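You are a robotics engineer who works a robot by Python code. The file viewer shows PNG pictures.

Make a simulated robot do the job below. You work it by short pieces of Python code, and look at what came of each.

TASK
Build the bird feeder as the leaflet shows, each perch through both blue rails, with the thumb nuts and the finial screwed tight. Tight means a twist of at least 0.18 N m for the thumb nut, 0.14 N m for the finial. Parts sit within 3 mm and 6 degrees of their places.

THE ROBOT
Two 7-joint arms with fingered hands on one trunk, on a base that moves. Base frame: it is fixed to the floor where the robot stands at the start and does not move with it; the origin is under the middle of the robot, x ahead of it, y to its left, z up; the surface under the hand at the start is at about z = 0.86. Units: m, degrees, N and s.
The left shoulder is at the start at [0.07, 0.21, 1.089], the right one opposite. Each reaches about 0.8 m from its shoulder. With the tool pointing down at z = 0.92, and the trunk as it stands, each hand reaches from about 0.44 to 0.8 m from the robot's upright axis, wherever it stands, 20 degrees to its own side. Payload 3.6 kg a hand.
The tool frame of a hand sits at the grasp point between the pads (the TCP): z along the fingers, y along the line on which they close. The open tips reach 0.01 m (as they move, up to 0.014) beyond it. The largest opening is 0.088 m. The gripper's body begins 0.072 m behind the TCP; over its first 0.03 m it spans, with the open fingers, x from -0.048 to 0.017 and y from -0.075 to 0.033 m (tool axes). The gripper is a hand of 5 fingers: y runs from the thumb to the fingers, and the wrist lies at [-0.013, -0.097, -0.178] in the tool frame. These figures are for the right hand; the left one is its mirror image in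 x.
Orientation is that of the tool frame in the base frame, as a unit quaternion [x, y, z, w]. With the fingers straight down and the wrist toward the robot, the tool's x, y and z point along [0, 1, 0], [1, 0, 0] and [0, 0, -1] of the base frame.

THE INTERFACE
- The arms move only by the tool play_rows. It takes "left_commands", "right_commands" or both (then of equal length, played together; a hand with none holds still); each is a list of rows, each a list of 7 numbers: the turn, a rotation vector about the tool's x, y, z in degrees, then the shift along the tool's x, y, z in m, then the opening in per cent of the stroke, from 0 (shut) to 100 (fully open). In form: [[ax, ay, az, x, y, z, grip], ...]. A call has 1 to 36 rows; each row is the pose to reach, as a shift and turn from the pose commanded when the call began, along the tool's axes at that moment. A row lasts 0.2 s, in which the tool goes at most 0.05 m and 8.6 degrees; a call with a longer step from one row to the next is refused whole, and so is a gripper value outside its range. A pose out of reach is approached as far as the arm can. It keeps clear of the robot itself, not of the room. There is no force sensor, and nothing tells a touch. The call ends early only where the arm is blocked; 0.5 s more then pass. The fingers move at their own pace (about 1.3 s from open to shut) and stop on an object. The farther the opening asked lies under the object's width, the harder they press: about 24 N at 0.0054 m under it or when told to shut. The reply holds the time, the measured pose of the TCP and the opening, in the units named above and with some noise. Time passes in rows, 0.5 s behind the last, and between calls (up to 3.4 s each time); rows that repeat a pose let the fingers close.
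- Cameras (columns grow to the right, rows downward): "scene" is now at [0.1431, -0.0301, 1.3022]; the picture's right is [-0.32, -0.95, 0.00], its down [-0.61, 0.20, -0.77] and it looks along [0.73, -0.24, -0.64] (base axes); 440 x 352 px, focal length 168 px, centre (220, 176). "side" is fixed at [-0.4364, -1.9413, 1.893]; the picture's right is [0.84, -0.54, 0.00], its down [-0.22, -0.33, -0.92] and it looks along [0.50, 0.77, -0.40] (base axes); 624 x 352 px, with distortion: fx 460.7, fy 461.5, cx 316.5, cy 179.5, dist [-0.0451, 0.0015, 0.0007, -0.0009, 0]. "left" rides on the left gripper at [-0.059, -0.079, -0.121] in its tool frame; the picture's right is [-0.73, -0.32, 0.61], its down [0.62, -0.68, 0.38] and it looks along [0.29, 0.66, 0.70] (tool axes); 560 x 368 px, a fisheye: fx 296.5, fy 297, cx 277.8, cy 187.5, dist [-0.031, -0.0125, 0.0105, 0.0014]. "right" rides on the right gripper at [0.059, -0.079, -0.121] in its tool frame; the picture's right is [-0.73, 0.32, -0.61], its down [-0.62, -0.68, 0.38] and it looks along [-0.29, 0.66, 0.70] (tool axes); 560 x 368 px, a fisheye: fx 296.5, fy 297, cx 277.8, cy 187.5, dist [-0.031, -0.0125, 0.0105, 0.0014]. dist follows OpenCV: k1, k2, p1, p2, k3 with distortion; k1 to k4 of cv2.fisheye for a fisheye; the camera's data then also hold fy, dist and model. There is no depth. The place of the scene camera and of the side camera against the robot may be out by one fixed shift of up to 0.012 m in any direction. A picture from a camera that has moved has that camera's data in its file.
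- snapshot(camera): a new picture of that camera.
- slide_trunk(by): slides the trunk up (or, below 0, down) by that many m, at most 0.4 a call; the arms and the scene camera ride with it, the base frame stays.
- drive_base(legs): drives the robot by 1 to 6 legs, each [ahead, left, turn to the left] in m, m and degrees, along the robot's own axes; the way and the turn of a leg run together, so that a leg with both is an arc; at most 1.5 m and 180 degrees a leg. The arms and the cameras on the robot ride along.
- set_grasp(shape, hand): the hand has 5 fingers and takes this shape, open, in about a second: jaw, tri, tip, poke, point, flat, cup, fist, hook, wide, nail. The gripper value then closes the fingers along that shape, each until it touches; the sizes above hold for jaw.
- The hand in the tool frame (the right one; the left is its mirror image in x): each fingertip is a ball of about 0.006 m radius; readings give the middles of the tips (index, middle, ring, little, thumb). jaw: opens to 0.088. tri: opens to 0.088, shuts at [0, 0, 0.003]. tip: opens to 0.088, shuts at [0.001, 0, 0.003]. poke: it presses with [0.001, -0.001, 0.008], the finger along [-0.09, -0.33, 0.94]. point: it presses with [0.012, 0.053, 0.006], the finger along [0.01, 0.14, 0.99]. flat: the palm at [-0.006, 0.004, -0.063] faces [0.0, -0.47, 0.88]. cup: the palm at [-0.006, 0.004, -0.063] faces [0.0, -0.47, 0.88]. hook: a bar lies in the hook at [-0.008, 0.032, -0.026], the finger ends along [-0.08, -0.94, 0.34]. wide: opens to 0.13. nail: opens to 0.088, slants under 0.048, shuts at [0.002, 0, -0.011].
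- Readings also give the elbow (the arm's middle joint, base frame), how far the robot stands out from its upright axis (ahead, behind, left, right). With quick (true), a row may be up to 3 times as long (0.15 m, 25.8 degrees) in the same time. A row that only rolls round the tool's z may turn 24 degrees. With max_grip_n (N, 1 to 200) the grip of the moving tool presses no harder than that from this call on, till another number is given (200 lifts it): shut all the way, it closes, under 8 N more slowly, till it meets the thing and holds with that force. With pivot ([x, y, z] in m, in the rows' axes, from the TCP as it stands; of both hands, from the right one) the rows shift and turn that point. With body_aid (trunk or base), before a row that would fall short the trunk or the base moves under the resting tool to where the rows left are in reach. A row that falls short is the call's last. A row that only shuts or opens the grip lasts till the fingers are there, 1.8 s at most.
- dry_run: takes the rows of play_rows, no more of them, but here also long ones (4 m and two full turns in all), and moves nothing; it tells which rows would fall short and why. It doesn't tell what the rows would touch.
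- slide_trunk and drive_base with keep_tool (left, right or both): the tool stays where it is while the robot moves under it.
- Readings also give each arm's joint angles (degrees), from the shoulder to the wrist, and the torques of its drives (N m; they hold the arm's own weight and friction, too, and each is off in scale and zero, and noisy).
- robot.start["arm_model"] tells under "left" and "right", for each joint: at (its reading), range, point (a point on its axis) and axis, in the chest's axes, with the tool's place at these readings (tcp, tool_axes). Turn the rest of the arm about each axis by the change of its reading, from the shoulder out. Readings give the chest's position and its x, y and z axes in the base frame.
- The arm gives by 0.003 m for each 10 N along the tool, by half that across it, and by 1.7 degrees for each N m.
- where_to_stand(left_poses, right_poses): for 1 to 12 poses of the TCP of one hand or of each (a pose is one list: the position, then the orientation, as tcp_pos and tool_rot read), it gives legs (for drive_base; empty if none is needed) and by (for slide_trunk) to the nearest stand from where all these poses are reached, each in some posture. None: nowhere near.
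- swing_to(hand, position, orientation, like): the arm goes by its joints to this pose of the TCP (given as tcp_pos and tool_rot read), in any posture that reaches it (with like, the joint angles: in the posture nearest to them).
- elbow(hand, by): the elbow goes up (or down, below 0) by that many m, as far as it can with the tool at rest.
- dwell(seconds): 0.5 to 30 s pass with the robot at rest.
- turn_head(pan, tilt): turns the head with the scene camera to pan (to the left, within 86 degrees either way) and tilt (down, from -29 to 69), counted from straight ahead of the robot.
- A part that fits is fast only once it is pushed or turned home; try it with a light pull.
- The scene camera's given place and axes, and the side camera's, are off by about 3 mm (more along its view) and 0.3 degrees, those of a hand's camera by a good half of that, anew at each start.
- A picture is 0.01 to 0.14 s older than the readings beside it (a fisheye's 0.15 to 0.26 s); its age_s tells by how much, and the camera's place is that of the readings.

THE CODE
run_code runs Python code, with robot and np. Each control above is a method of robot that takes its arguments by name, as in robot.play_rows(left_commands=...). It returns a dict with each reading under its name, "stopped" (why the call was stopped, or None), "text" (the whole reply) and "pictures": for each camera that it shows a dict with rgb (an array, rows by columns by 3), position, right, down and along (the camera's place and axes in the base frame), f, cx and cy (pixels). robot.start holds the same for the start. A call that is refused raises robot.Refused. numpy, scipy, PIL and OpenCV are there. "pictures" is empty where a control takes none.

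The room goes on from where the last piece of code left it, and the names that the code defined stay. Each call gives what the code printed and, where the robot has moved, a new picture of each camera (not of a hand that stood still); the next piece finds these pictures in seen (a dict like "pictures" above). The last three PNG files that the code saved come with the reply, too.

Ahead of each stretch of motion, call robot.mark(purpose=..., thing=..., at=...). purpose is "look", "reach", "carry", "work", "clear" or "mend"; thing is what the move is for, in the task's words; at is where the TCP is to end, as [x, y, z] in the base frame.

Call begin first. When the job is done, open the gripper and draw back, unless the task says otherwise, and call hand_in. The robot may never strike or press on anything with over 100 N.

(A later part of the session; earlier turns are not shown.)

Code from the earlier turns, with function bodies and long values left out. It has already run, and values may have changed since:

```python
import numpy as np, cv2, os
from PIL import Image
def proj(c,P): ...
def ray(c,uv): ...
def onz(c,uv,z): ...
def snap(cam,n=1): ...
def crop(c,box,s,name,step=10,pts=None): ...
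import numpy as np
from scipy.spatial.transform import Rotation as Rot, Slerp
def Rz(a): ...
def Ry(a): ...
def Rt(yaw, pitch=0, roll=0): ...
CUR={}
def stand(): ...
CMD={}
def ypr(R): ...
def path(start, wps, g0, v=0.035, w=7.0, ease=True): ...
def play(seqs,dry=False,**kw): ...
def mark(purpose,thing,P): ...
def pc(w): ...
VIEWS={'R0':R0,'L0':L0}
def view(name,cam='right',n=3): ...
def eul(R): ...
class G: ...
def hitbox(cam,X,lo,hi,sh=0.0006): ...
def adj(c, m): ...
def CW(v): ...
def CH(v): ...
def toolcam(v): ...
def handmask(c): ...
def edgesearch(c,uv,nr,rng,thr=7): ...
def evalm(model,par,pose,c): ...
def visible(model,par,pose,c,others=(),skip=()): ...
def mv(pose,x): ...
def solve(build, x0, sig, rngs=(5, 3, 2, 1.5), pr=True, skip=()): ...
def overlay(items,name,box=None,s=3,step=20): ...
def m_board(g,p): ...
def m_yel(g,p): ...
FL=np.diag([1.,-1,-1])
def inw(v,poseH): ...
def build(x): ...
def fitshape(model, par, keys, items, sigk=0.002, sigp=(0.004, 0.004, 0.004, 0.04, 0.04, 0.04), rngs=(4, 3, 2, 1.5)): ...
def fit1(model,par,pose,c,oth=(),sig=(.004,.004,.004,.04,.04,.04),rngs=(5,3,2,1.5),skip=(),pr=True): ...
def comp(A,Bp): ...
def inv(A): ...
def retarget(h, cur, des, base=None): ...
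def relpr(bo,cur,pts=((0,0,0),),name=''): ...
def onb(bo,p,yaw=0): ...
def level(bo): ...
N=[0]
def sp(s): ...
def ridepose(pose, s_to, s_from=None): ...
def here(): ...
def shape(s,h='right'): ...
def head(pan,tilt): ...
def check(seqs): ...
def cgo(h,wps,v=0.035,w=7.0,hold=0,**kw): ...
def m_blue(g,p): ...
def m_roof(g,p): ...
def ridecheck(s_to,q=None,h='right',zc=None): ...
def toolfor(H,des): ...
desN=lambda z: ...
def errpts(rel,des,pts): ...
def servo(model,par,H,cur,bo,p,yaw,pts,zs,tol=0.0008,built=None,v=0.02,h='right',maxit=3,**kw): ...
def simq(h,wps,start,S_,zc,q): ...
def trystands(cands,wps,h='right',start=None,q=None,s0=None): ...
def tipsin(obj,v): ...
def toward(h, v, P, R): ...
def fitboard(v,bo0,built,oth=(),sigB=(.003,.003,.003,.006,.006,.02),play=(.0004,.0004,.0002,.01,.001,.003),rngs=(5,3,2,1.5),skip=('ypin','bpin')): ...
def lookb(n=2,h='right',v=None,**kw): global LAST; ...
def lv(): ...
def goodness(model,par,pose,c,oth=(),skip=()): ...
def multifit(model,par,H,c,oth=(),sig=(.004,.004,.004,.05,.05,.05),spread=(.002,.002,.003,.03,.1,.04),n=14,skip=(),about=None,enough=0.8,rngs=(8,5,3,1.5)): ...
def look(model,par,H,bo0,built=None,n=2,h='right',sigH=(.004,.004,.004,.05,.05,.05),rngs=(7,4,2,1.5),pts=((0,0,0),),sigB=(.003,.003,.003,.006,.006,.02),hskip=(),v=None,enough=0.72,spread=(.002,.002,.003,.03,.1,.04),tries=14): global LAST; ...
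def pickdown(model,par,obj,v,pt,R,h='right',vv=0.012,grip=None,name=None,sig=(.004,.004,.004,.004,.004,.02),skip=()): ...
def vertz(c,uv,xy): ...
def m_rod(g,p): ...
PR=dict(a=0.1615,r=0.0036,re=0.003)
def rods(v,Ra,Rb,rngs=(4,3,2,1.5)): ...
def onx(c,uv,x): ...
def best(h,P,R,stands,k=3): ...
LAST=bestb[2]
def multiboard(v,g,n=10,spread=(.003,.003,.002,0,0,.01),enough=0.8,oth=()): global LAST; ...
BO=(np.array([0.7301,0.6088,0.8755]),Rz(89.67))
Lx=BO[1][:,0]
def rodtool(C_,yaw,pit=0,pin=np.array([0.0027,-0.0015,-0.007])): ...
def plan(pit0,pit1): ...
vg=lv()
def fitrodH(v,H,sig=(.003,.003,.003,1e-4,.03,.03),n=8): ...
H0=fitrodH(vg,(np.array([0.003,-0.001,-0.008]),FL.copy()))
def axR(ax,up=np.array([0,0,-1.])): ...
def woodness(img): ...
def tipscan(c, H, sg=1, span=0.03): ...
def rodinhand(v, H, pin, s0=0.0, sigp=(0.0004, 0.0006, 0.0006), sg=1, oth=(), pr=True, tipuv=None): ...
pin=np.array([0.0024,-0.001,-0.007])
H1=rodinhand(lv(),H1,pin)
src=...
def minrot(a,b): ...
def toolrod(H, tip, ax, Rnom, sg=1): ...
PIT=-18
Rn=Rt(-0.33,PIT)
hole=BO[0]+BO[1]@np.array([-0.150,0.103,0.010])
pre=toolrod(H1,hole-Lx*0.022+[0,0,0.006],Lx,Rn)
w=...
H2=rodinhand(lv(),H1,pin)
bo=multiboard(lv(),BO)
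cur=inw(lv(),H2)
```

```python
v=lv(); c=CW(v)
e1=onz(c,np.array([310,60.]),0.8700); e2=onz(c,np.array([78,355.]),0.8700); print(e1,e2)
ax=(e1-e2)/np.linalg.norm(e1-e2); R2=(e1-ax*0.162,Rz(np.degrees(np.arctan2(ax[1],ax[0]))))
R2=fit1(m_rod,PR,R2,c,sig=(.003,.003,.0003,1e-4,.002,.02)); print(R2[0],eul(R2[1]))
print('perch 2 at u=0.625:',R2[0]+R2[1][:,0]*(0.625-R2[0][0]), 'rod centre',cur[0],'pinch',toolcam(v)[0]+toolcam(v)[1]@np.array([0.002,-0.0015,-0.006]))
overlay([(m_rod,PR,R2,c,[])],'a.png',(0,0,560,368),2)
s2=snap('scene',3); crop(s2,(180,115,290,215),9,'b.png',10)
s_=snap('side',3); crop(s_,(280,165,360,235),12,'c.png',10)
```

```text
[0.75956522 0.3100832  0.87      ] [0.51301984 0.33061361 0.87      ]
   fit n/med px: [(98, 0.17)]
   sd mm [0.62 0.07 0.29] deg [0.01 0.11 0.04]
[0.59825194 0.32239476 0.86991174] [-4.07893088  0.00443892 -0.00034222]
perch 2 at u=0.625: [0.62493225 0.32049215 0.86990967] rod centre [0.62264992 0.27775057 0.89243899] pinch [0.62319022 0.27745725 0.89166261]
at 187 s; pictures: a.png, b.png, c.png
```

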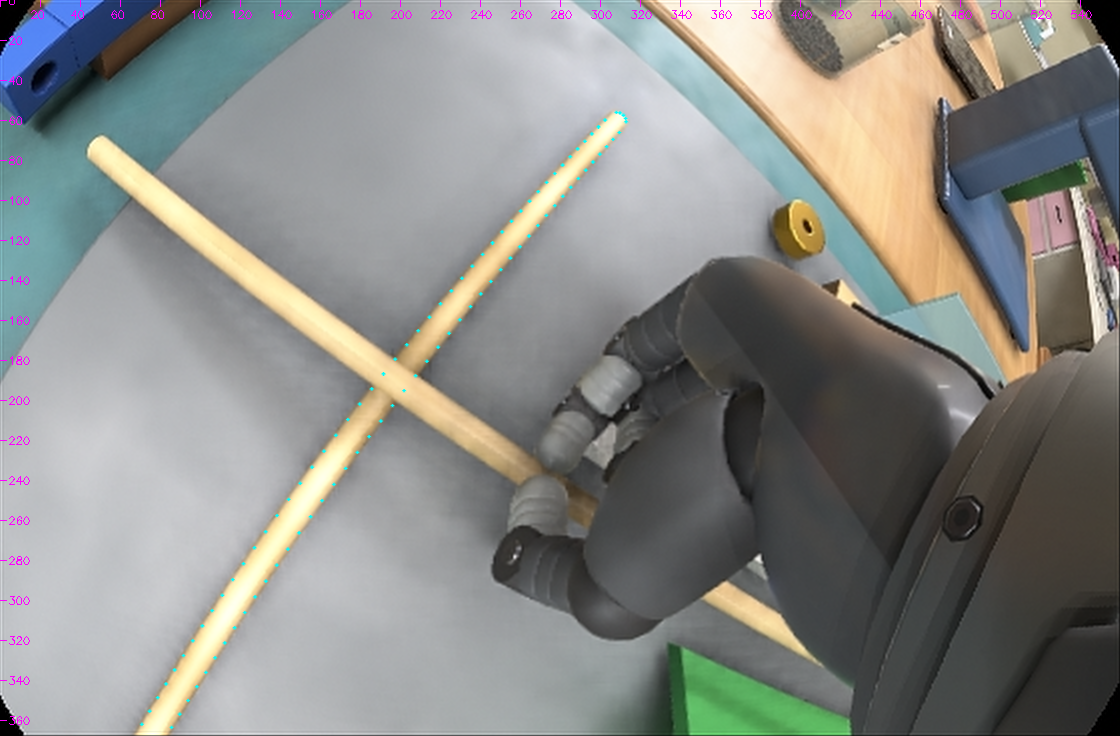

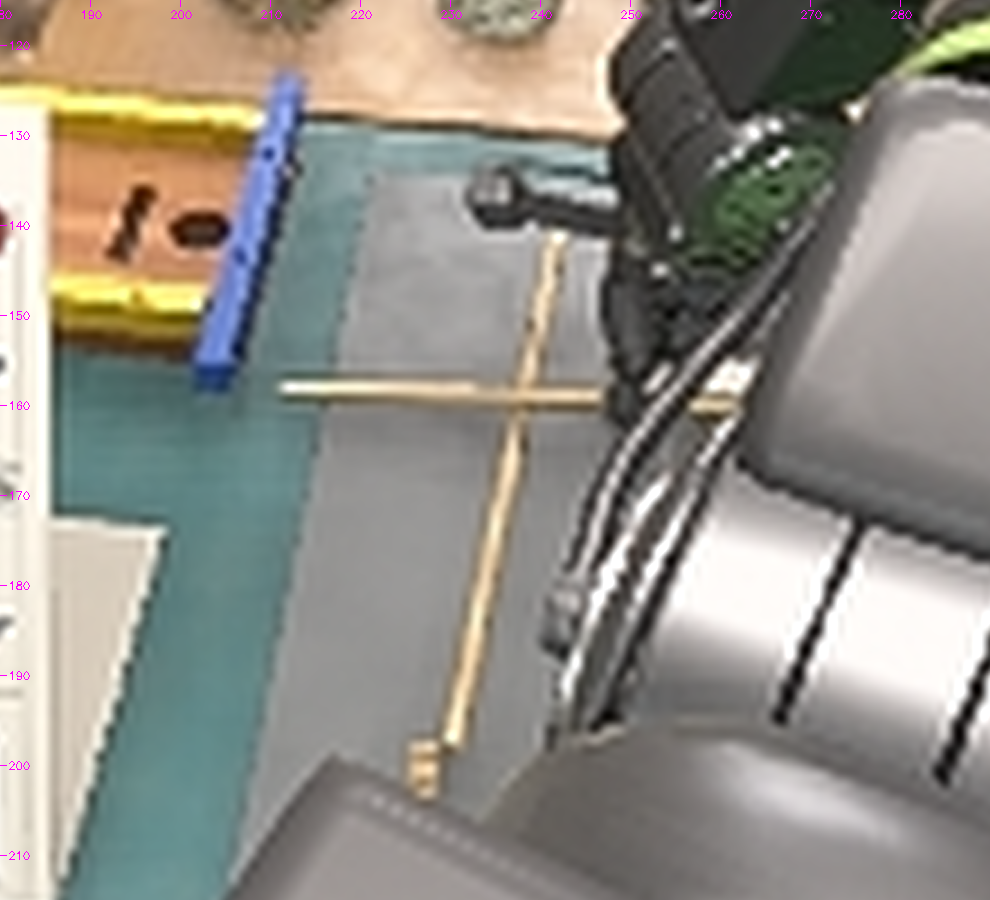

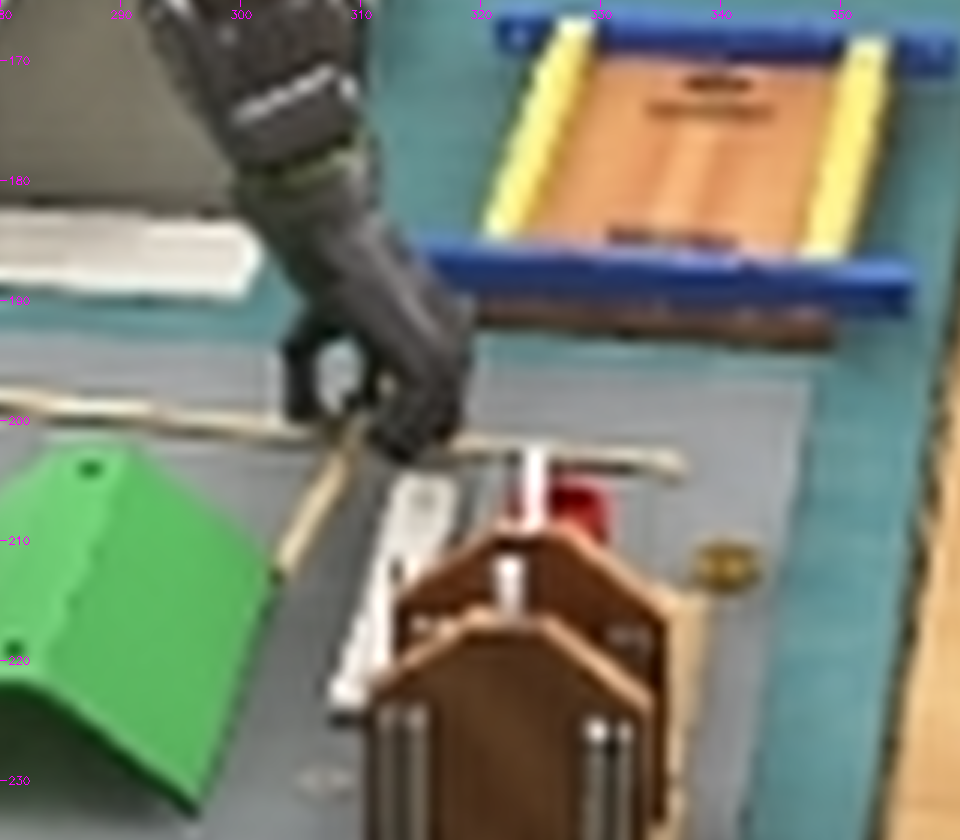

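```python
pinN=np.array([0.002,-0.0015,-0.0058]); Rg=Rt(1.2,0,7)
tA=toward('right',lv(),np.array([0.6255,0.284,0.8865])-Rg@pinN,Rg); tB=(tA[0]-[0,0,0.0098],tA[1])
mark('mend','perch (rest it across the other perch to regrip it)',tB[0])
s=path(CMD['right'],[(tA[0],tA[1],None),(tB[0],tB[1],None,0.005)],0,w=6); s+=[s[-1]]*3
assert check({'right':s}); play({'right':s})
N[0]+=1; view(lv(),'right',2); H3=rodinhand(lv(),(H2[0],axR(np.array([1,0,0.08]))),np.array([0.0022,-0.0015,-0.006])); bo=multiboard(lv(),BO); cur=inw(lv(),H3); relpr(bo,cur,[(0.162,0,0),(0,0,0),(-0.162,0,0)])
overlay(LAST+[(m_rod,PR,H3,CH(lv()),[])],'a.png',(0,0,440,368),2.5)
```

```text
right P [0.6282 0.2816 0.8711] ypr [ 1.05 -0.16  7.02] err mm [-0.3  1.2  0.9] open 0.0039 
   q [21.7, 114.3, -84.7, 124.5, 7.4, -41.5, 147.5] tq [0.88, 9.76, 1.98, 0.5, 0.0, 0.05, 0.11] elbow [0.505 0.116 1.307] clear {'panes': 0.104, 'table': 0.089}
   stand [ 0.029  0.269 68.5  ] chest z 1.215 t 189.2
v42 pin [ 2.1 -1.8 -6.2] tip [163.4   2.5   8.2] good 0.70 uv [45.4 57.2]
   board [0.7307 0.6122 0.8747] [89.64  0.04  0.01] good 0.91 tries 1
 rel mm [[-166.63, 102.81, 8.43], [-328.53, 102.73, 2.77], [-490.43, 102.65, -2.89]] ypr [ 0.03 -2.    0.45]
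at 189 s; pictures: scene, right, side, a.png
```

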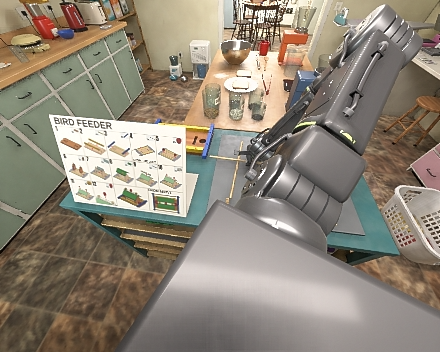

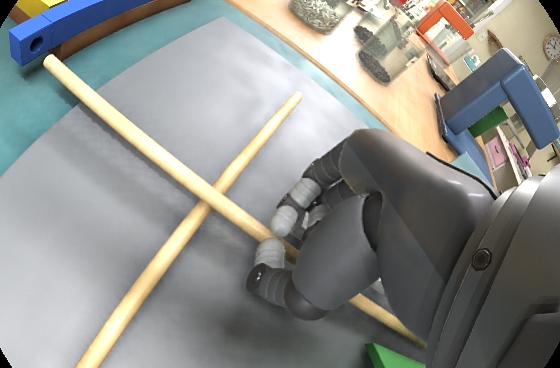

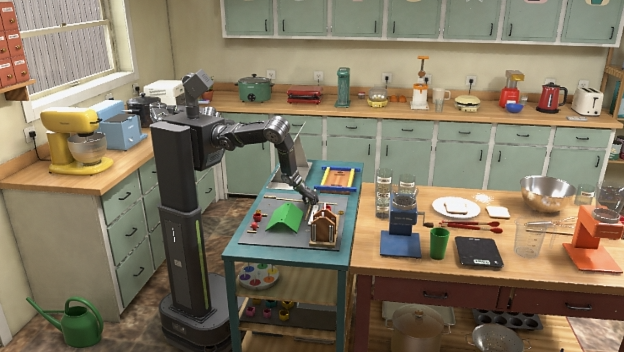

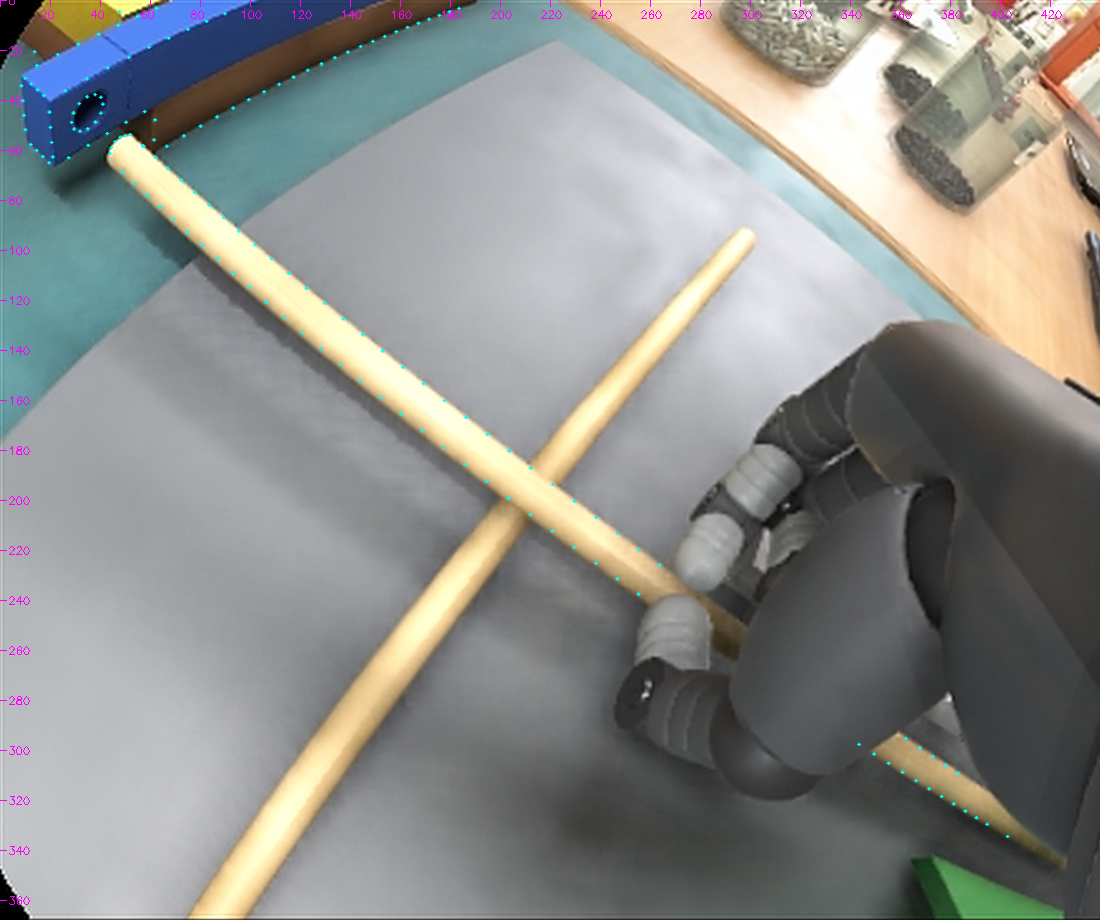

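```python
v=lv(); P0,R0_=CMD['right']
Rg=Rt(-0.3,-10,2.2); MIDO=np.array([0.0022,0.0004,-0.0104])
gp=bo[0]+bo[1]@np.array([-0.2756,0.1027,0.0034])
tG=toward('right',v,gp-Rg@np.array([0.0027,-0.001,-0.0112]),Rg)
mark('reach','perch',tG[0])
up_=np.array([0,0,1.])
s=[(P0+up_*0.001,R0_,pc(0.018))]*4
s+=path(s[-1][:2],[(P0+up_*0.008+Lx*0.004,R0_,None,0.006),(tG[0]+up_*0.006-Lx*0.006,tG[1],None,0.016),(tG[0],tG[1],None,0.006)],pc(0.018)); s+=[s[-1]]*3
assert check({'right':s}); play({'right':s})
N[0]+=1; view(lv(),'right',3); bo=multiboard(lv(),BO)
rod0=comp(bo,(np.array([-0.3285,0.1027,0.0011]),Ry(-2.3)))
o,g=multifit(m_rod,PR,rod0,CW(lv()),sig=(.003,.003,.0003,1e-4,.002,.02),spread=(.002,.002,0,0,0,.01)); print(g); relpr(bo,o,[(0.162,0,0),(0,0,0),(-0.162,0,0)]); tipsin(o,lv())
overlay(LAST+[(m_rod,PR,o,CW(lv()),[])],'a.png',(0,0,440,368),2.5)
```

```text
right P [0.625  0.3332 0.8663] ypr [-0.71 -9.74  1.83] err mm [-0.9  0.9  0.3] open 0.0182 
   q [12.2, 109.3, -63.6, 119.3, 40.6, -43.1, 122.4] tq [3.64, 10.0, 2.96, 0.11, -0.15, 0.24, 0.14] elbow [0.523 0.142 1.294] clear {'leaf': 0.098, 'table': 0.095}
   stand [ 0.029  0.269 68.5  ] chest z 1.215 t 192.1
   board [0.7316 0.6117 0.8736] [89.35  0.15 -0.06] good 0.89 tries 1
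0.5614035087719298
 rel mm [[-168.31, 101.01, 7.66], [-330.18, 99.98, 1.16], [-492.05, 98.95, -5.35]] ypr [ 0.37 -2.3  -0.  ]
tips in part frame [[53.6, -13.2, -3.0], [43.8, -0.3, 27.4], [52.6, 16.1, 1.5]] tcp [ 51.1   2.6 -11.8]
at 192 s; pictures: scene, right, side, a.png
```

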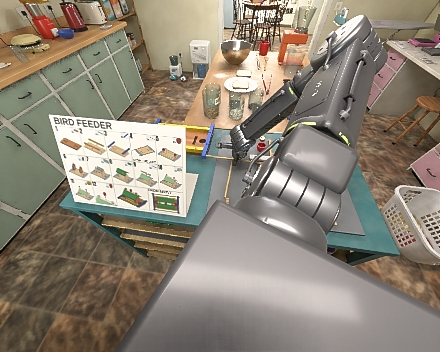

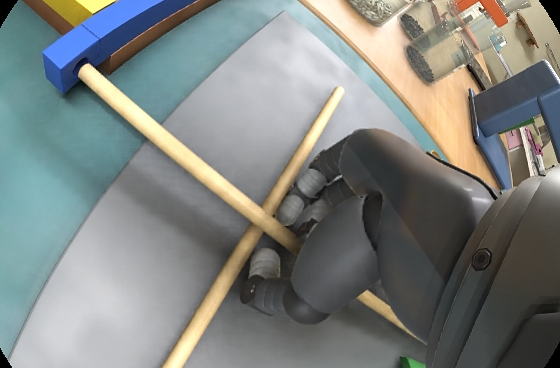

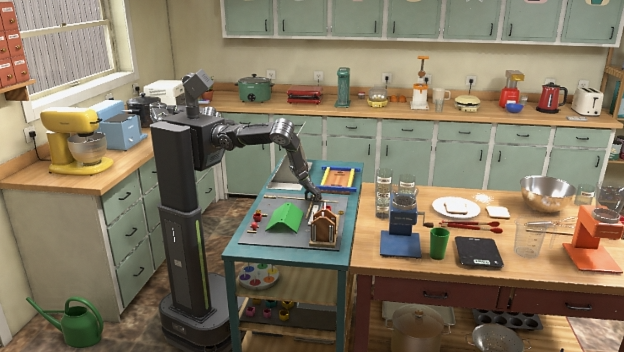

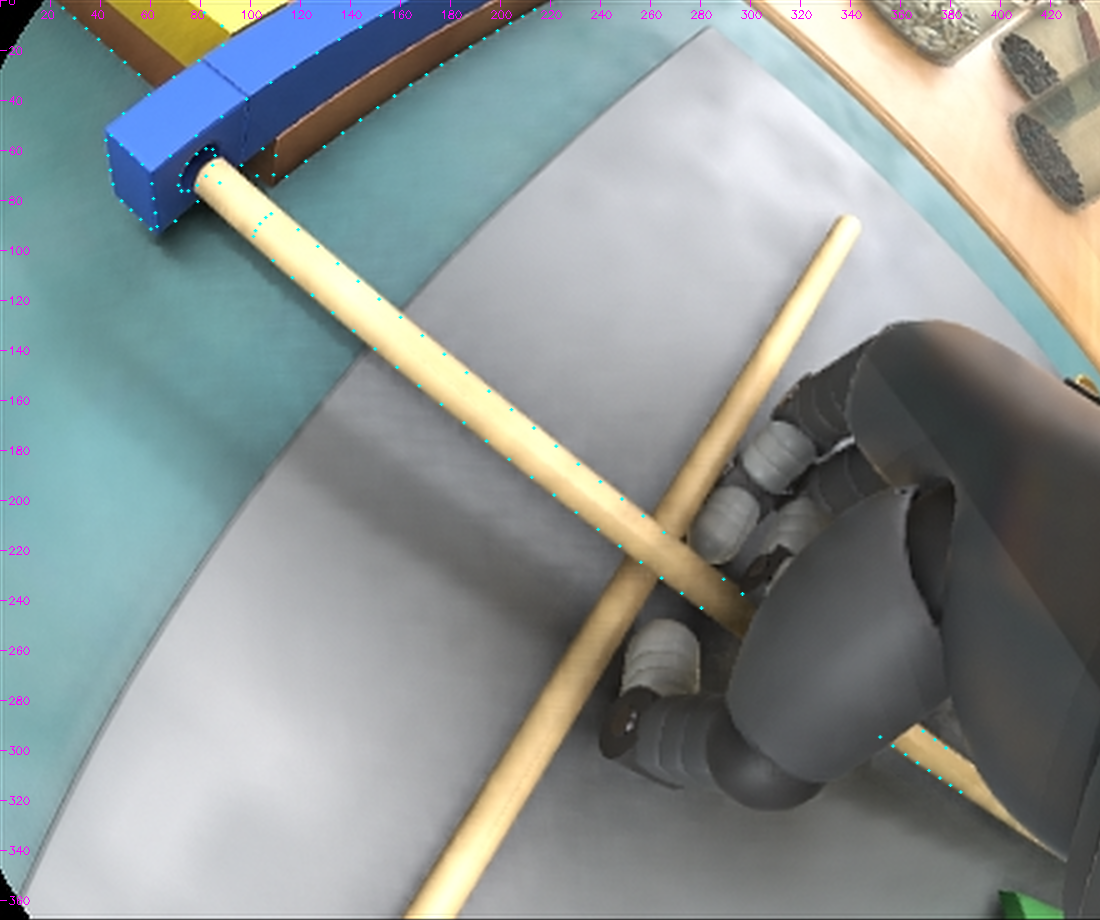

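```python
v=lv(); c=CW(v)
crop(VIEWS[v],(55,45,110,95),18,'a.png',5)
e1=onz(c,np.array([339,90.]),bo[0][2]-0.0054); e2=onz(c,np.array([175,360.]),bo[0][2]-0.0054)
ax=(e1-e2)/np.linalg.norm(e1-e2); R2=(e1-ax*0.161,Rz(np.degrees(np.arctan2(ax[1],ax[0]))))
R2=fit1(m_rod,PR,R2,c,sig=(.003,.003,.0001,1e-4,.001,.02)); print(R2[0],eul(R2[1])); r2=relpr(bo,R2,[(0.162,0,0),(0.03,0,0),(-0.162,0,0)])
rod0=comp(bo,(np.array([-0.313,0.102,0.001]),Ry(-2.2)))
o,g=multifit(m_rod,PR,rod0,c,sig=(.003,.003,.0003,1e-4,.002,.02),spread=(.002,.002,0,0,0,.01)); print(g); relpr(bo,o,[(0.162,0,0),(0,0,0),(-0.162,0,0)]); tipsin(o,v)
overlay(LAST+[(m_rod,PR,o,c,[])],'b.png',(35,30,125,105),11)
```

```text
fit n/med px: [(72, 0.15)]
   sd mm [0.57 0.07 0.1 ] deg [0.01 0.06 0.05]
[0.60259376 0.34615014 0.86823285] [-2.81182965  0.00107506 -0.0000516 ]
 rel mm [[-273.05, -35.85, -6.16], [-268.07, 96.05, -6.0], [-260.83, 287.91, -5.76]] ypr [-92.16   0.07   0.15]
0.578125
 rel mm [[-149.63, 99.77, 7.33], [-311.51, 99.44, 1.11], [-473.39, 99.11, -5.11]] ypr [ 0.12 -2.2  -0.  ]
tips in part frame [[35.0, -12.3, -2.1], [25.1, 0.5, 28.3], [33.9, 16.9, 2.4]] tcp [ 32.4   3.4 -10.9]
at 192 s; pictures: a.png, b.png
```

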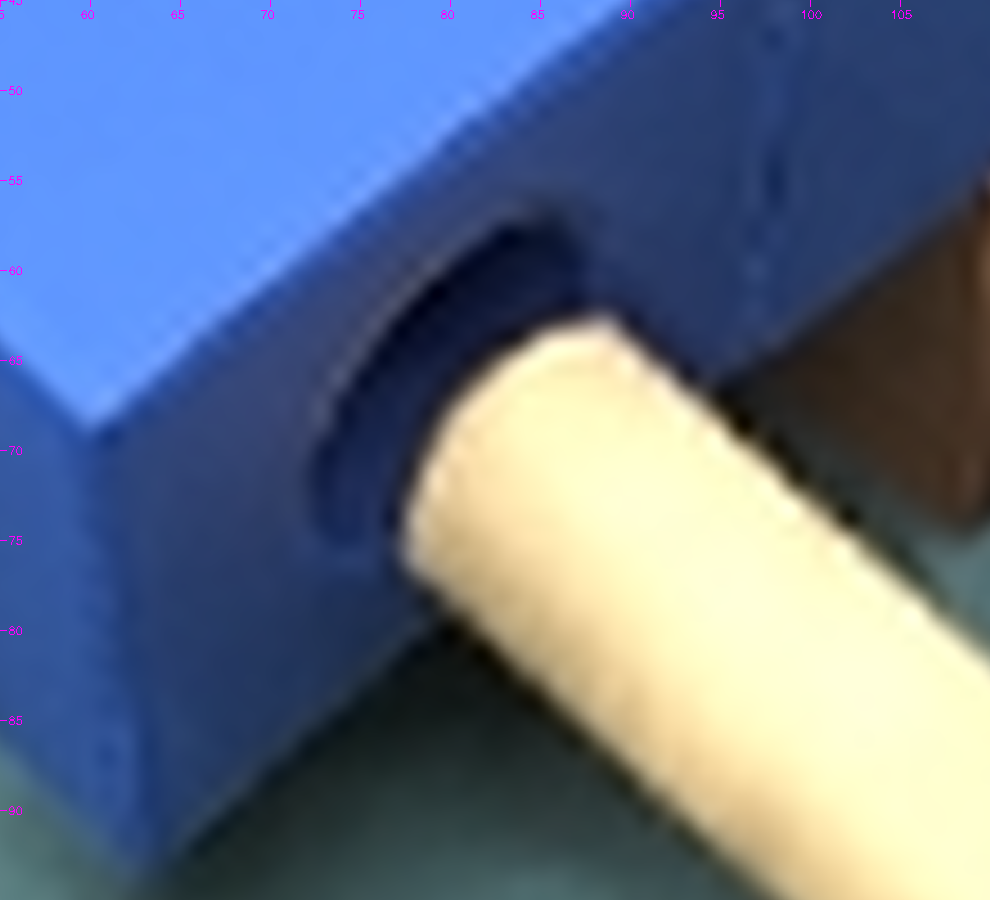

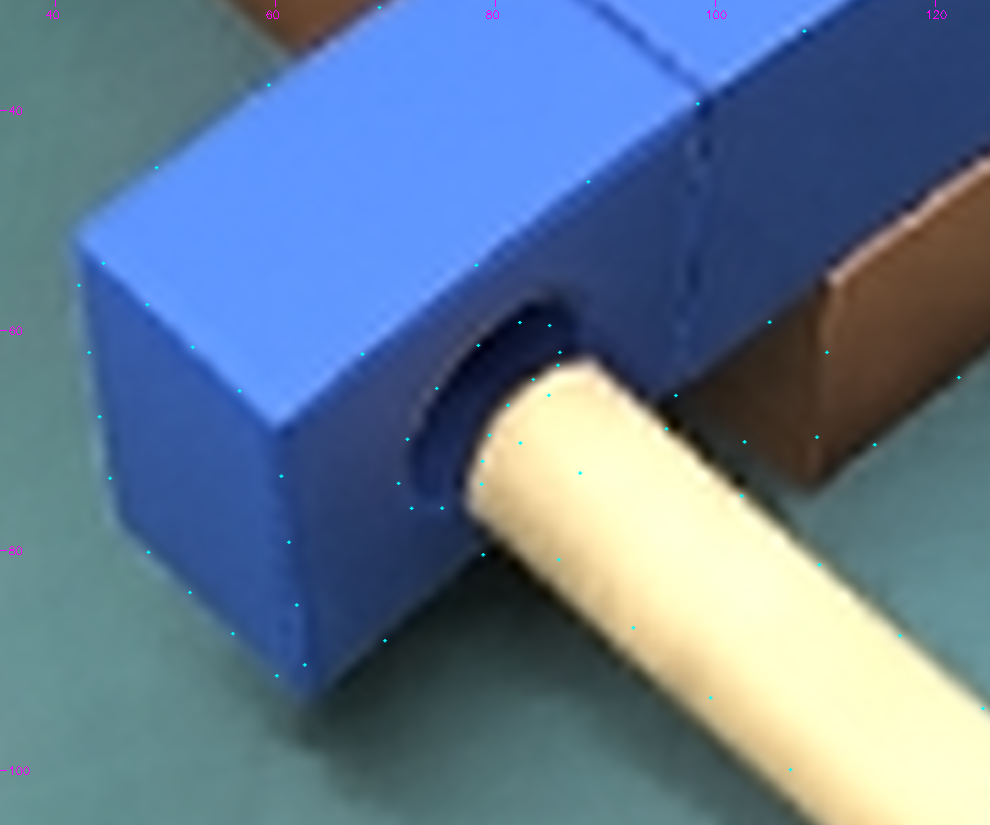

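```python
P0,R0_=CMD['right']; By=bo[1][:,1]; Bx=bo[1][:,0]
P1=P0-Bx*0.002-By*0.0015
mark('work','perch (into the right blue rail)',P1+Bx*0.11)
s=[(P1,R0_,0)]*8; P2=P1-Bx*0.002+up_*0.0015; s+=[(P2,R0_,0)]*4
play({'right':s},max_grip_n=5)
N[0]+=1; view(lv(),'right',3); bo=multiboard(lv(),bo); tp=VIEWS[lv()]['tips']; print(tp[[0,4]]); pinE=(tp[0]+tp[4])/2
H4=rodinhand(lv(),(pinE-np.array([0.032,0,0]),FL.copy()),pinE,s0=0.0325,sigp=(.001,.0006,.001)); cur=inw(lv(),H4); relpr(bo,cur,[(0.162,0,0),(0.0325,0,0),(-0.162,0,0)])
overlay(LAST+[(m_rod,PR,H4,CH(lv()),[])],'b.png',(35,30,125,105),11); crop(VIEWS[lv()],(0,0,440,368),2.4,'a.png',20)
```

```text
right P [0.6258 0.3301 0.8666] ypr [-0.56 -9.74  1.84] err mm [-1.6  1.9 -1. ] open 0.0 
   q [12.2, 109.7, -64.3, 119.1, 40.3, -42.1, 122.5] tq [3.27, 11.66, 3.11, -0.27, -0.15, -0.14, 0.09] elbow [0.519 0.142 1.297] clear {'leaf': 0.102, 'table': 0.095}
   stand [ 0.029  0.269 68.5  ] chest z 1.2157 t 194.6
   board [0.7303 0.6117 0.8736] [89.36  0.34  0.01] good 0.89 tries 1
[[ 0.0038  0.0014 -0.0114]
 [ 0.002  -0.0059 -0.0121]]
v44 pin [  2.9  -2.2 -11.8] tip [128.9  20.8   7.9] good 0.43 uv [103.1  73.3]
 rel mm [[-153.26, 81.42, -14.94], [-279.95, 101.19, 3.17], [-470.24, 130.89, 30.36]] ypr [-8.87  8.04 10.2 ]
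at 195 s; pictures: scene, right, side, b.png, a.png
```

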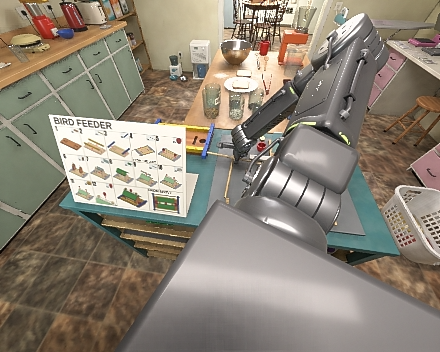

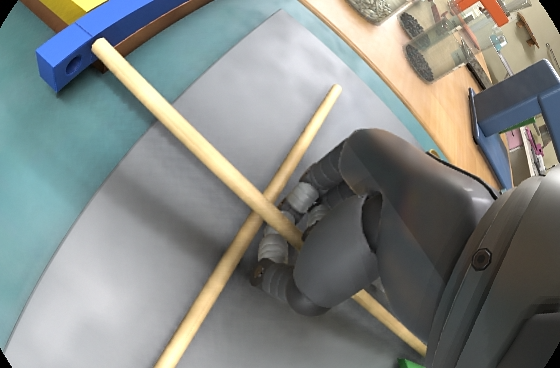

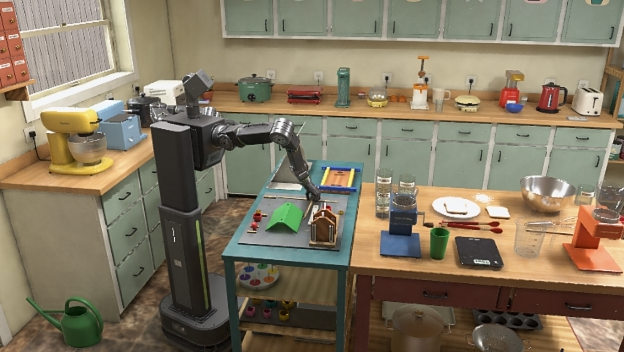

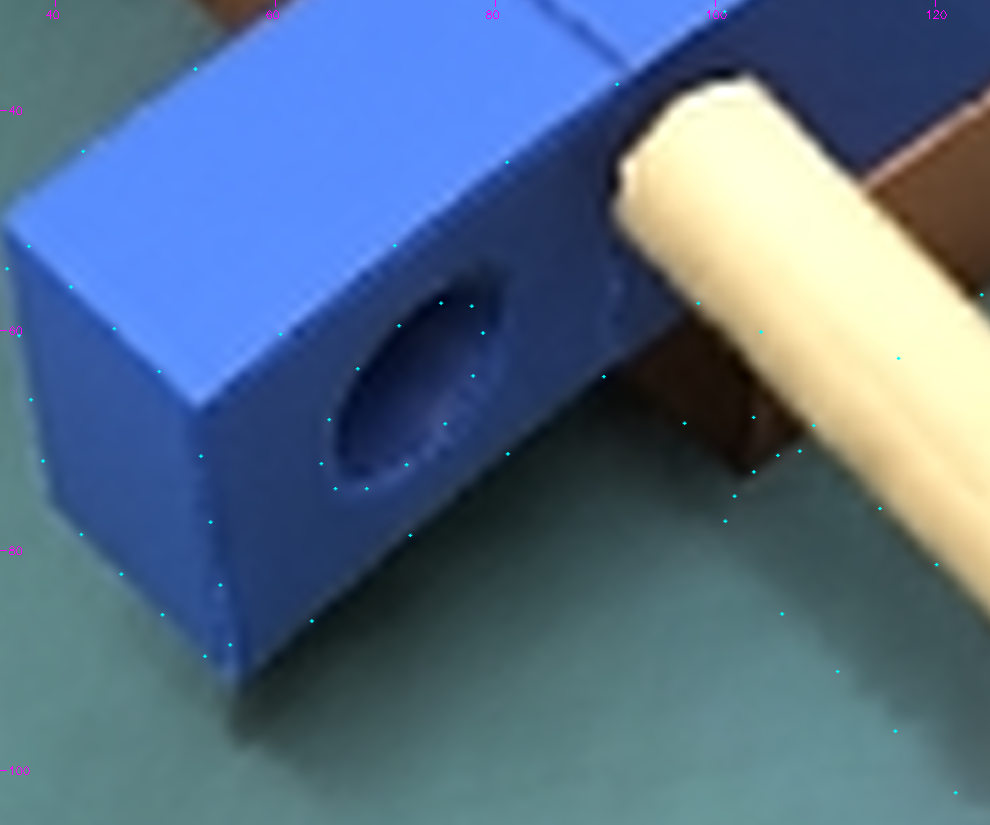

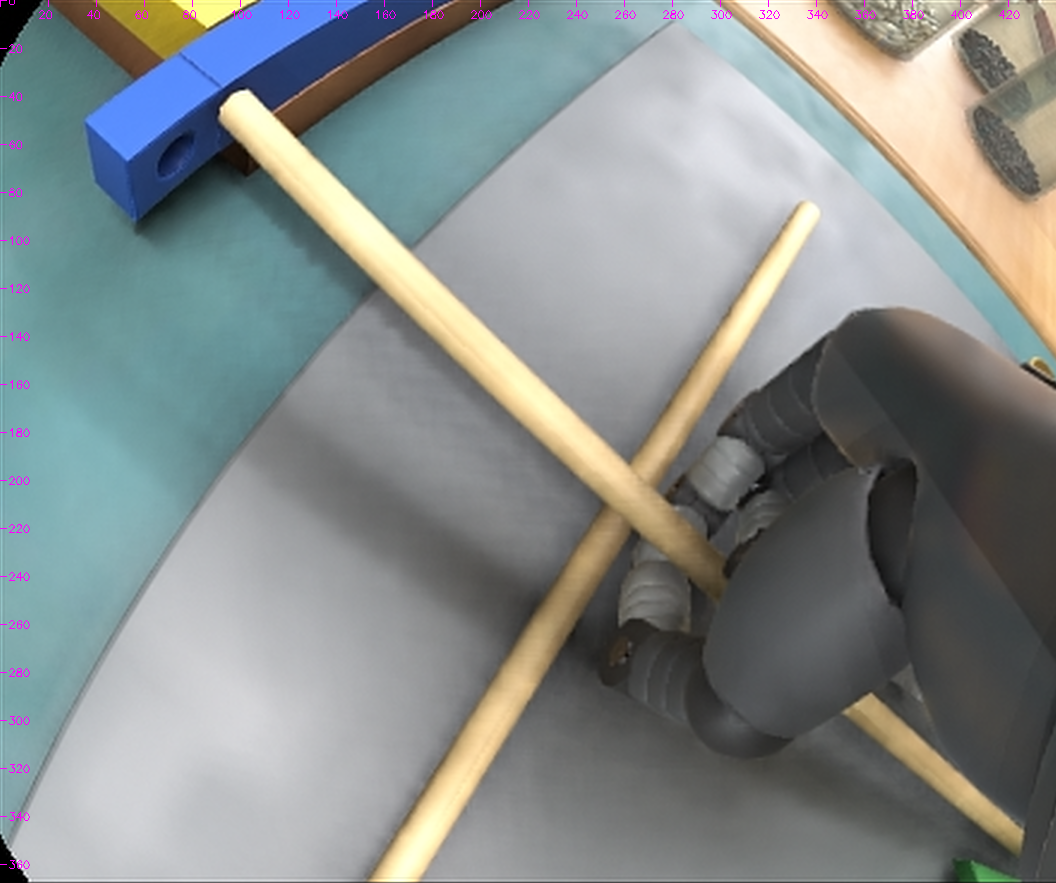

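```python
L_=[(k,np.round(v['tips'][[0,1,2,4]]*1000,1).tolist()) for k,v in VIEWS.items() if 'tips' in v and v.get('hand')=='right']
for k,t in L_: print(k,t)
```

```text
R0 [[4.7, 49.4, 1.9], [-9.3, 49.5, 3.5], [-22.7, 50.1, 0.0], [-0.6, -49.3, 1.3]]
y1a [[5.3, 25.8, 3.9], [-8.5, 24.5, 2.6], [-23.7, 24.9, -0.3], [-0.5, -25.2, 2.5]]
y1b [[6.0, 22.5, 2.6], [-9.2, 21.7, 3.3], [-22.5, 23.3, -0.3], [-0.2, -23.2, 2.5]]
y1c [[5.2, 11.4, 4.0], [-8.3, 5.9, 3.5], [-22.7, 7.0, 0.2], [0.4, -19.4, 2.1]]
y1d [[5.4, 8.8, 3.2], [-8.3, 6.3, 2.9], [-23.5, 4.3, -0.8], [2.4, -14.8, 2.0]]
y1e [[4.6, 7.6, 2.9], [-10.5, 5.6, 2.7], [-23.3, 4.4, 0.8], [-0.7, -15.2, 1.9]]
y1f [[4.6, 7.6, 2.9], [-10.5, 5.6, 2.7], [-23.3, 4.4, 0.8], [-0.7, -15.2, 1.9]]
y1g [[4.6, 7.6, 2.9], [-10.5, 5.6, 2.7], [-23.3, 4.4, 0.8], [-0.7, -15.2, 1.9]]
y1h [[5.6, 8.1, 3.1], [-7.8, 6.9, 4.4], [-23.3, 4.4, 0.8], [-0.4, -15.9, 2.4]]
v1 [[5.6, 8.1, 3.1], [-7.8, 6.9, 4.4], [-23.3, 4.4, 0.8], [-0.4, -15.9, 2.4]]
v2 [[5.6, 8.1, 3.1], [-11.1, 5.4, 2.9], [-23.0, 3.9, -1.1], [-0.4, -15.9, 2.4]]
v3 [[5.6, 8.1, 3.1], [-11.1, 5.4, 2.9], [-23.0, 3.9, -1.1], [-0.4, -15.9, 2.4]]
v4 [[3.7, 9.5, 2.4], [-8.8, 7.1, 4.7], [-24.0, 5.0, -0.1], [-0.4, -15.8, 3.2]]
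v5 [[3.7, 9.5, 2.4], [-8.8, 7.1, 4.7], [-24.0, 5.0, -0.1], [-0.4, -15.8, 3.2]]
v6 [[3.7, 9.5, 2.4], [-8.8, 7.1, 4.7], [-24.0, 5.0, -0.1], [-0.4, -15.8, 3.2]]
v7 [[3.7, 9.5, 2.4], [-8.8, 7.1, 4.7], [-24.0, 5.0, -0.1], [0.2, -15.3, 1.7]]
v8 [[3.7, 9.5, 2.4], [-8.8, 7.1, 4.7], [-23.8, 4.7, 0.5], [-0.1, -16.2, 2.5]]
v9 [[3.7, 9.5, 2.4], [-8.8, 7.1, 4.7], [-22.9, 5.3, -0.2], [0.3, -14.6, 1.6]]
v10 [[2.3, 8.8, 3.1], [-8.6, 6.7, 4.8], [-22.9, 5.3, -0.2], [0.7, -15.1, 1.5]]
v11 [[2.3, 8.8, 3.1], [-8.6, 6.7, 4.8], [-22.9, 5.3, -0.2], [0.7, -15.1, 1.5]]
v12 [[5.2, 24.2, 2.2], [-9.6, 24.0, 3.5], [-24.1, 23.5, 0.1], [-0.2, -24.0, 3.4]]
y2a [[7.0, 49.6, 2.4], [-8.3, 50.3, 3.3], [-20.9, -5.1, -45.8], [0.7, -50.2, 0.7]]
y2b [[7.5, 19.2, 3.0], [-6.0, 18.6, 2.9], [-20.9, -5.1, -45.8], [-0.2, -19.2, 3.3]]
y2c [[7.5, 19.2, 3.0], [-6.0, 18.6, 2.9], [-20.9, -5.1, -45.8], [0.0, -19.6, 1.5]]
y2d [[7.8, 8.3, 2.9], [-6.8, 9.7, 2.8], [-21.5, -4.5, -55.1], [0.8, -14.4, 2.0]]
v13 [[8.0, 8.0, 3.8], [-7.7, 8.8, 2.3], [-21.5, -4.5, -55.1], [-0.1, -12.6, 1.8]]
v14 [[8.0, 8.0, 3.8], [-7.7, 8.8, 2.3], [-21.5, -4.5, -55.1], [-0.1, -12.6, 1.8]]
v15 [[8.0, 8.0, 3.8], [-7.7, 8.8, 2.3], [-21.5, -4.5, -55.1], [-0.1, -12.6, 1.8]]
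v16 [[7.3, 8.1, 3.8], [-6.8, 8.6, 2.1], [-21.5, -4.5, -55.1], [-0.1, -12.6, 1.8]]
v17 [[7.0, 23.6, 2.0], [-7.4, 23.2, 2.5], [-21.1, -6.1, -46.9], [0.1, -25.2, 2.3]]
v18 [[7.0, 23.6, 2.0], [-7.4, 23.2, 2.5], [-21.1, -6.1, -46.9], [0.1, -25.2, 2.3]]
b1a [[7.0, 23.6, 2.0], [-7.4, 23.2, 2.5], [-21.1, -6.1, -46.9], [-0.1, -24.4, 1.7]]
b1b [[7.8, 18.7, 4.3], [-6.8, 19.0, 3.9], [-21.4, -6.3, -46.0], [-0.1, -19.5, 3.4]]
b1c [[7.5, 11.3, 2.8], [-6.6, 11.0, 3.4], [-20.4, -4.2, -54.3], [-0.2, -13.2, 1.9]]
v19 [[7.3, 11.2, 3.3], [-6.6, 11.0, 3.4], [-20.4, -4.2, -54.3], [-0.2, -13.2, 1.9]]
v20 [[7.3, 11.2, 3.3], [-6.7, 11.6, 4.1], [-20.4, -4.2, -54.3], [-0.2, -13.2, 1.9]]
v21 [[7.3, 11.2, 3.3], [-6.7, 11.6, 4.1], [-20.4, -4.2, -54.3], [-0.2, -13.2, 1.9]]
v22 [[7.3, 11.2, 3.3], [-6.7, 11.6, 4.1], [-20.4, -4.2, -54.3], [-1.9, -12.7, 2.2]]
v23 [[7.1, 11.0, 4.5], [-6.7, 11.6, 4.1], [-20.4, -4.2, -54.3], [-1.9, -12.7, 2.2]]
v24 [[8.2, 10.2, 3.2], [-8.0, 10.3, 2.9], [-20.4, -4.2, -54.3], [-0.5, -12.7, 2.5]]
v25 [[8.2, 10.2, 3.2], [-8.0, 10.3, 2.9], [-20.4, -4.2, -54.3], [-0.5, -12.7, 2.5]]
v26 [[6.7, 21.1, 2.5], [-7.1, 21.0, 4.5], [-20.7, -6.1, -46.0], [-0.2, -24.2, 3.6]]
b2a [[6.7, 21.1, 2.5], [-7.1, 21.0, 4.5], [-20.7, -6.1, -46.0], [0.1, -21.9, 2.2]]
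v27 [[6.7, 21.1, 2.5], [-7.1, 21.0, 4.5], [-20.7, -6.1, -46.0], [0.1, -21.9, 2.2]]
b2c [[8.8, 8.7, 3.2], [-7.3, 9.5, 2.7], [-21.1, -3.9, -55.7], [-0.7, -13.8, 2.5]]
v28 [[6.6, 9.3, 3.4], [-5.4, 7.5, 2.6], [-21.9, -3.1, -55.1], [0.2, -15.0, 1.1]]
v29 [[6.6, 9.3, 3.4], [-5.4, 7.5, 2.6], [-21.9, -3.1, -55.1], [0.2, -15.0, 1.1]]
v30 [[6.6, 9.3, 3.4], [-7.3, 8.3, 1.6], [-21.9, -3.1, -55.1], [0.2, -15.0, 1.1]]
v31 [[6.4, 9.8, 3.5], [-7.3, 8.3, 1.6], [-21.9, -3.1, -55.1], [0.2, -15.0, 1.1]]
v32 [[6.4, 9.8, 3.5], [-7.3, 8.3, 1.6], [-21.9, -3.1, -55.1], [0.2, -15.0, 1.1]]
p0 [[7.7, 21.7, 3.7], [-7.3, 20.8, 2.3], [-21.8, -5.7, -46.1], [0.4, -22.2, 2.1]]
p1 [[7.4, 17.7, 3.6], [-7.3, 18.3, 3.8], [-20.4, -5.7, -47.1], [-0.4, -19.4, 2.6]]
p2 [[7.4, 17.7, 3.6], [-7.3, 18.3, 3.8], [-20.4, -5.7, -47.1], [-0.4, -19.4, 2.6]]
p3 [[6.4, 5.0, 3.2], [-7.0, 4.9, 4.3], [-21.5, -5.5, -49.4], [-0.6, -10.0, 3.0]]
p4 [[7.0, 4.3, 2.8], [-7.8, 2.3, 3.7], [-21.2, -4.3, -55.4], [0.4, -2.8, 1.3]]
p5 [[1.4, 15.0, -10.3], [-8.7, -3.0, -40.2], [-20.5, -6.7, -45.5], [2.5, -16.5, -12.7]]
p6 [[1.9, 15.4, -11.7], [-8.0, -3.0, -40.6], [-20.9, -6.8, -46.7], [2.1, -16.0, -11.2]]
p7 [[1.9, 15.4, -11.7], [-8.0, -3.0, -40.6], [-20.9, -6.8, -46.7], [0.6, -15.1, -12.4]]
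p8 [[0.0, 48.7, 2.4], [-8.0, -3.0, -40.6], [-20.9, -6.8, -46.7], [0.5, -50.3, 1.1]]
p9 [[1.7, 14.9, -9.9], [-6.9, -2.8, -40.5], [-21.0, -6.2, -45.3], [0.8, -28.1, -9.3]]
p10 [[2.5, 16.7, -11.3], [-6.9, -2.8, -40.5], [-21.0, -6.2, -45.3], [2.6, -18.0, -11.1]]
p11 [[2.5, 8.8, -11.0], [-6.9, -2.8, -40.5], [-21.0, -6.2, -45.3], [2.6, -13.0, -10.6]]
p12 [[2.9, 6.0, -10.6], [-7.3, -1.8, -48.6], [-21.5, -4.7, -53.0], [2.5, -9.9, -11.5]]
p13 [[2.9, 6.0, -10.6], [-7.3, -1.8, -48.6], [-21.5, -4.7, -53.0], [2.5, -9.9, -11.5]]
p14 [[2.4, 13.6, -10.3], [-7.0, -2.9, -39.5], [-20.2, -5.9, -47.0], [1.4, -15.0, -10.9]]
v33 [[1.2, 20.8, -11.4], [-7.0, -2.9, -39.5], [-20.8, -5.5, -45.7], [1.2, -21.1, -11.2]]
t0 [[2.9, 9.7, -10.8], [-6.6, -3.1, -47.4], [-20.7, -6.0, -53.3], [1.8, -13.5, -11.6]]
v34 [[2.9, 9.7, -10.8], [-6.7, -2.2, -48.4], [-21.3, -4.5, -54.0], [1.8, -13.5, -11.6]]
v35 [[2.2, 20.5, -10.2], [-6.6, -3.1, -40.2], [-21.2, -5.2, -46.8], [1.7, -20.9, -11.5]]
v36 [[2.4, 15.9, -9.9], [-6.6, -3.1, -40.2], [-21.1, -6.2, -46.0], [2.3, -15.1, -10.8]]
v37 [[2.4, 15.9, -9.9], [-6.6, -3.1, -40.2], [-21.1, -6.2, -46.0], [2.3, -15.1, -10.8]]
v38 [[2.4, 15.9, -9.9], [-6.6, -3.1, -40.2], [-21.1, -6.2, -46.0], [2.3, -15.1, -10.8]]
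v39 [[3.8, 7.2, -11.2], [-6.6, -3.2, -46.7], [-20.6, -6.0, -52.2], [2.1, -8.7, -11.9]]
v40 [[4.4, 5.2, -10.5], [-6.8, -2.5, -47.3], [-20.9, -4.6, -53.2], [2.1, -8.7, -11.9]]
v41 [[2.7, 6.1, -11.3], [-6.8, -2.5, -47.3], [-20.9, -4.6, -53.2], [1.5, -8.8, -11.2]]
v42 [[2.7, 6.1, -11.3], [-6.8, -2.5, -47.3], [-20.9, -4.6, -53.2], [2.4, -8.7, -11.5]]
v43 [[2.7, 14.0, -11.3], [-7.3, -3.7, -39.1], [-21.2, -6.1, -46.3], [1.3, -15.6, -10.8]]
v44 [[3.8, 1.4, -11.4], [-7.3, -3.9, -48.1], [-20.8, -3.5, -52.8], [2.0, -5.9, -12.1]]
at 195 s; pictures: none, as the robot has not moved
```

```python
ims=[crop(VIEWS[v],(225,130,365,330),3.6,None,20,pts=proj(CH(v),VIEWS[v]['tips'][[0,1,4]])) for v in('p2','p3','p4')]
Image.fromarray(np.hstack(ims)).save('a.png')
crop(VIEWS['p3'],(0,0,560,368),2,'b.png',40)
```

```text
at 195 s; pictures: a.png, b.png
```

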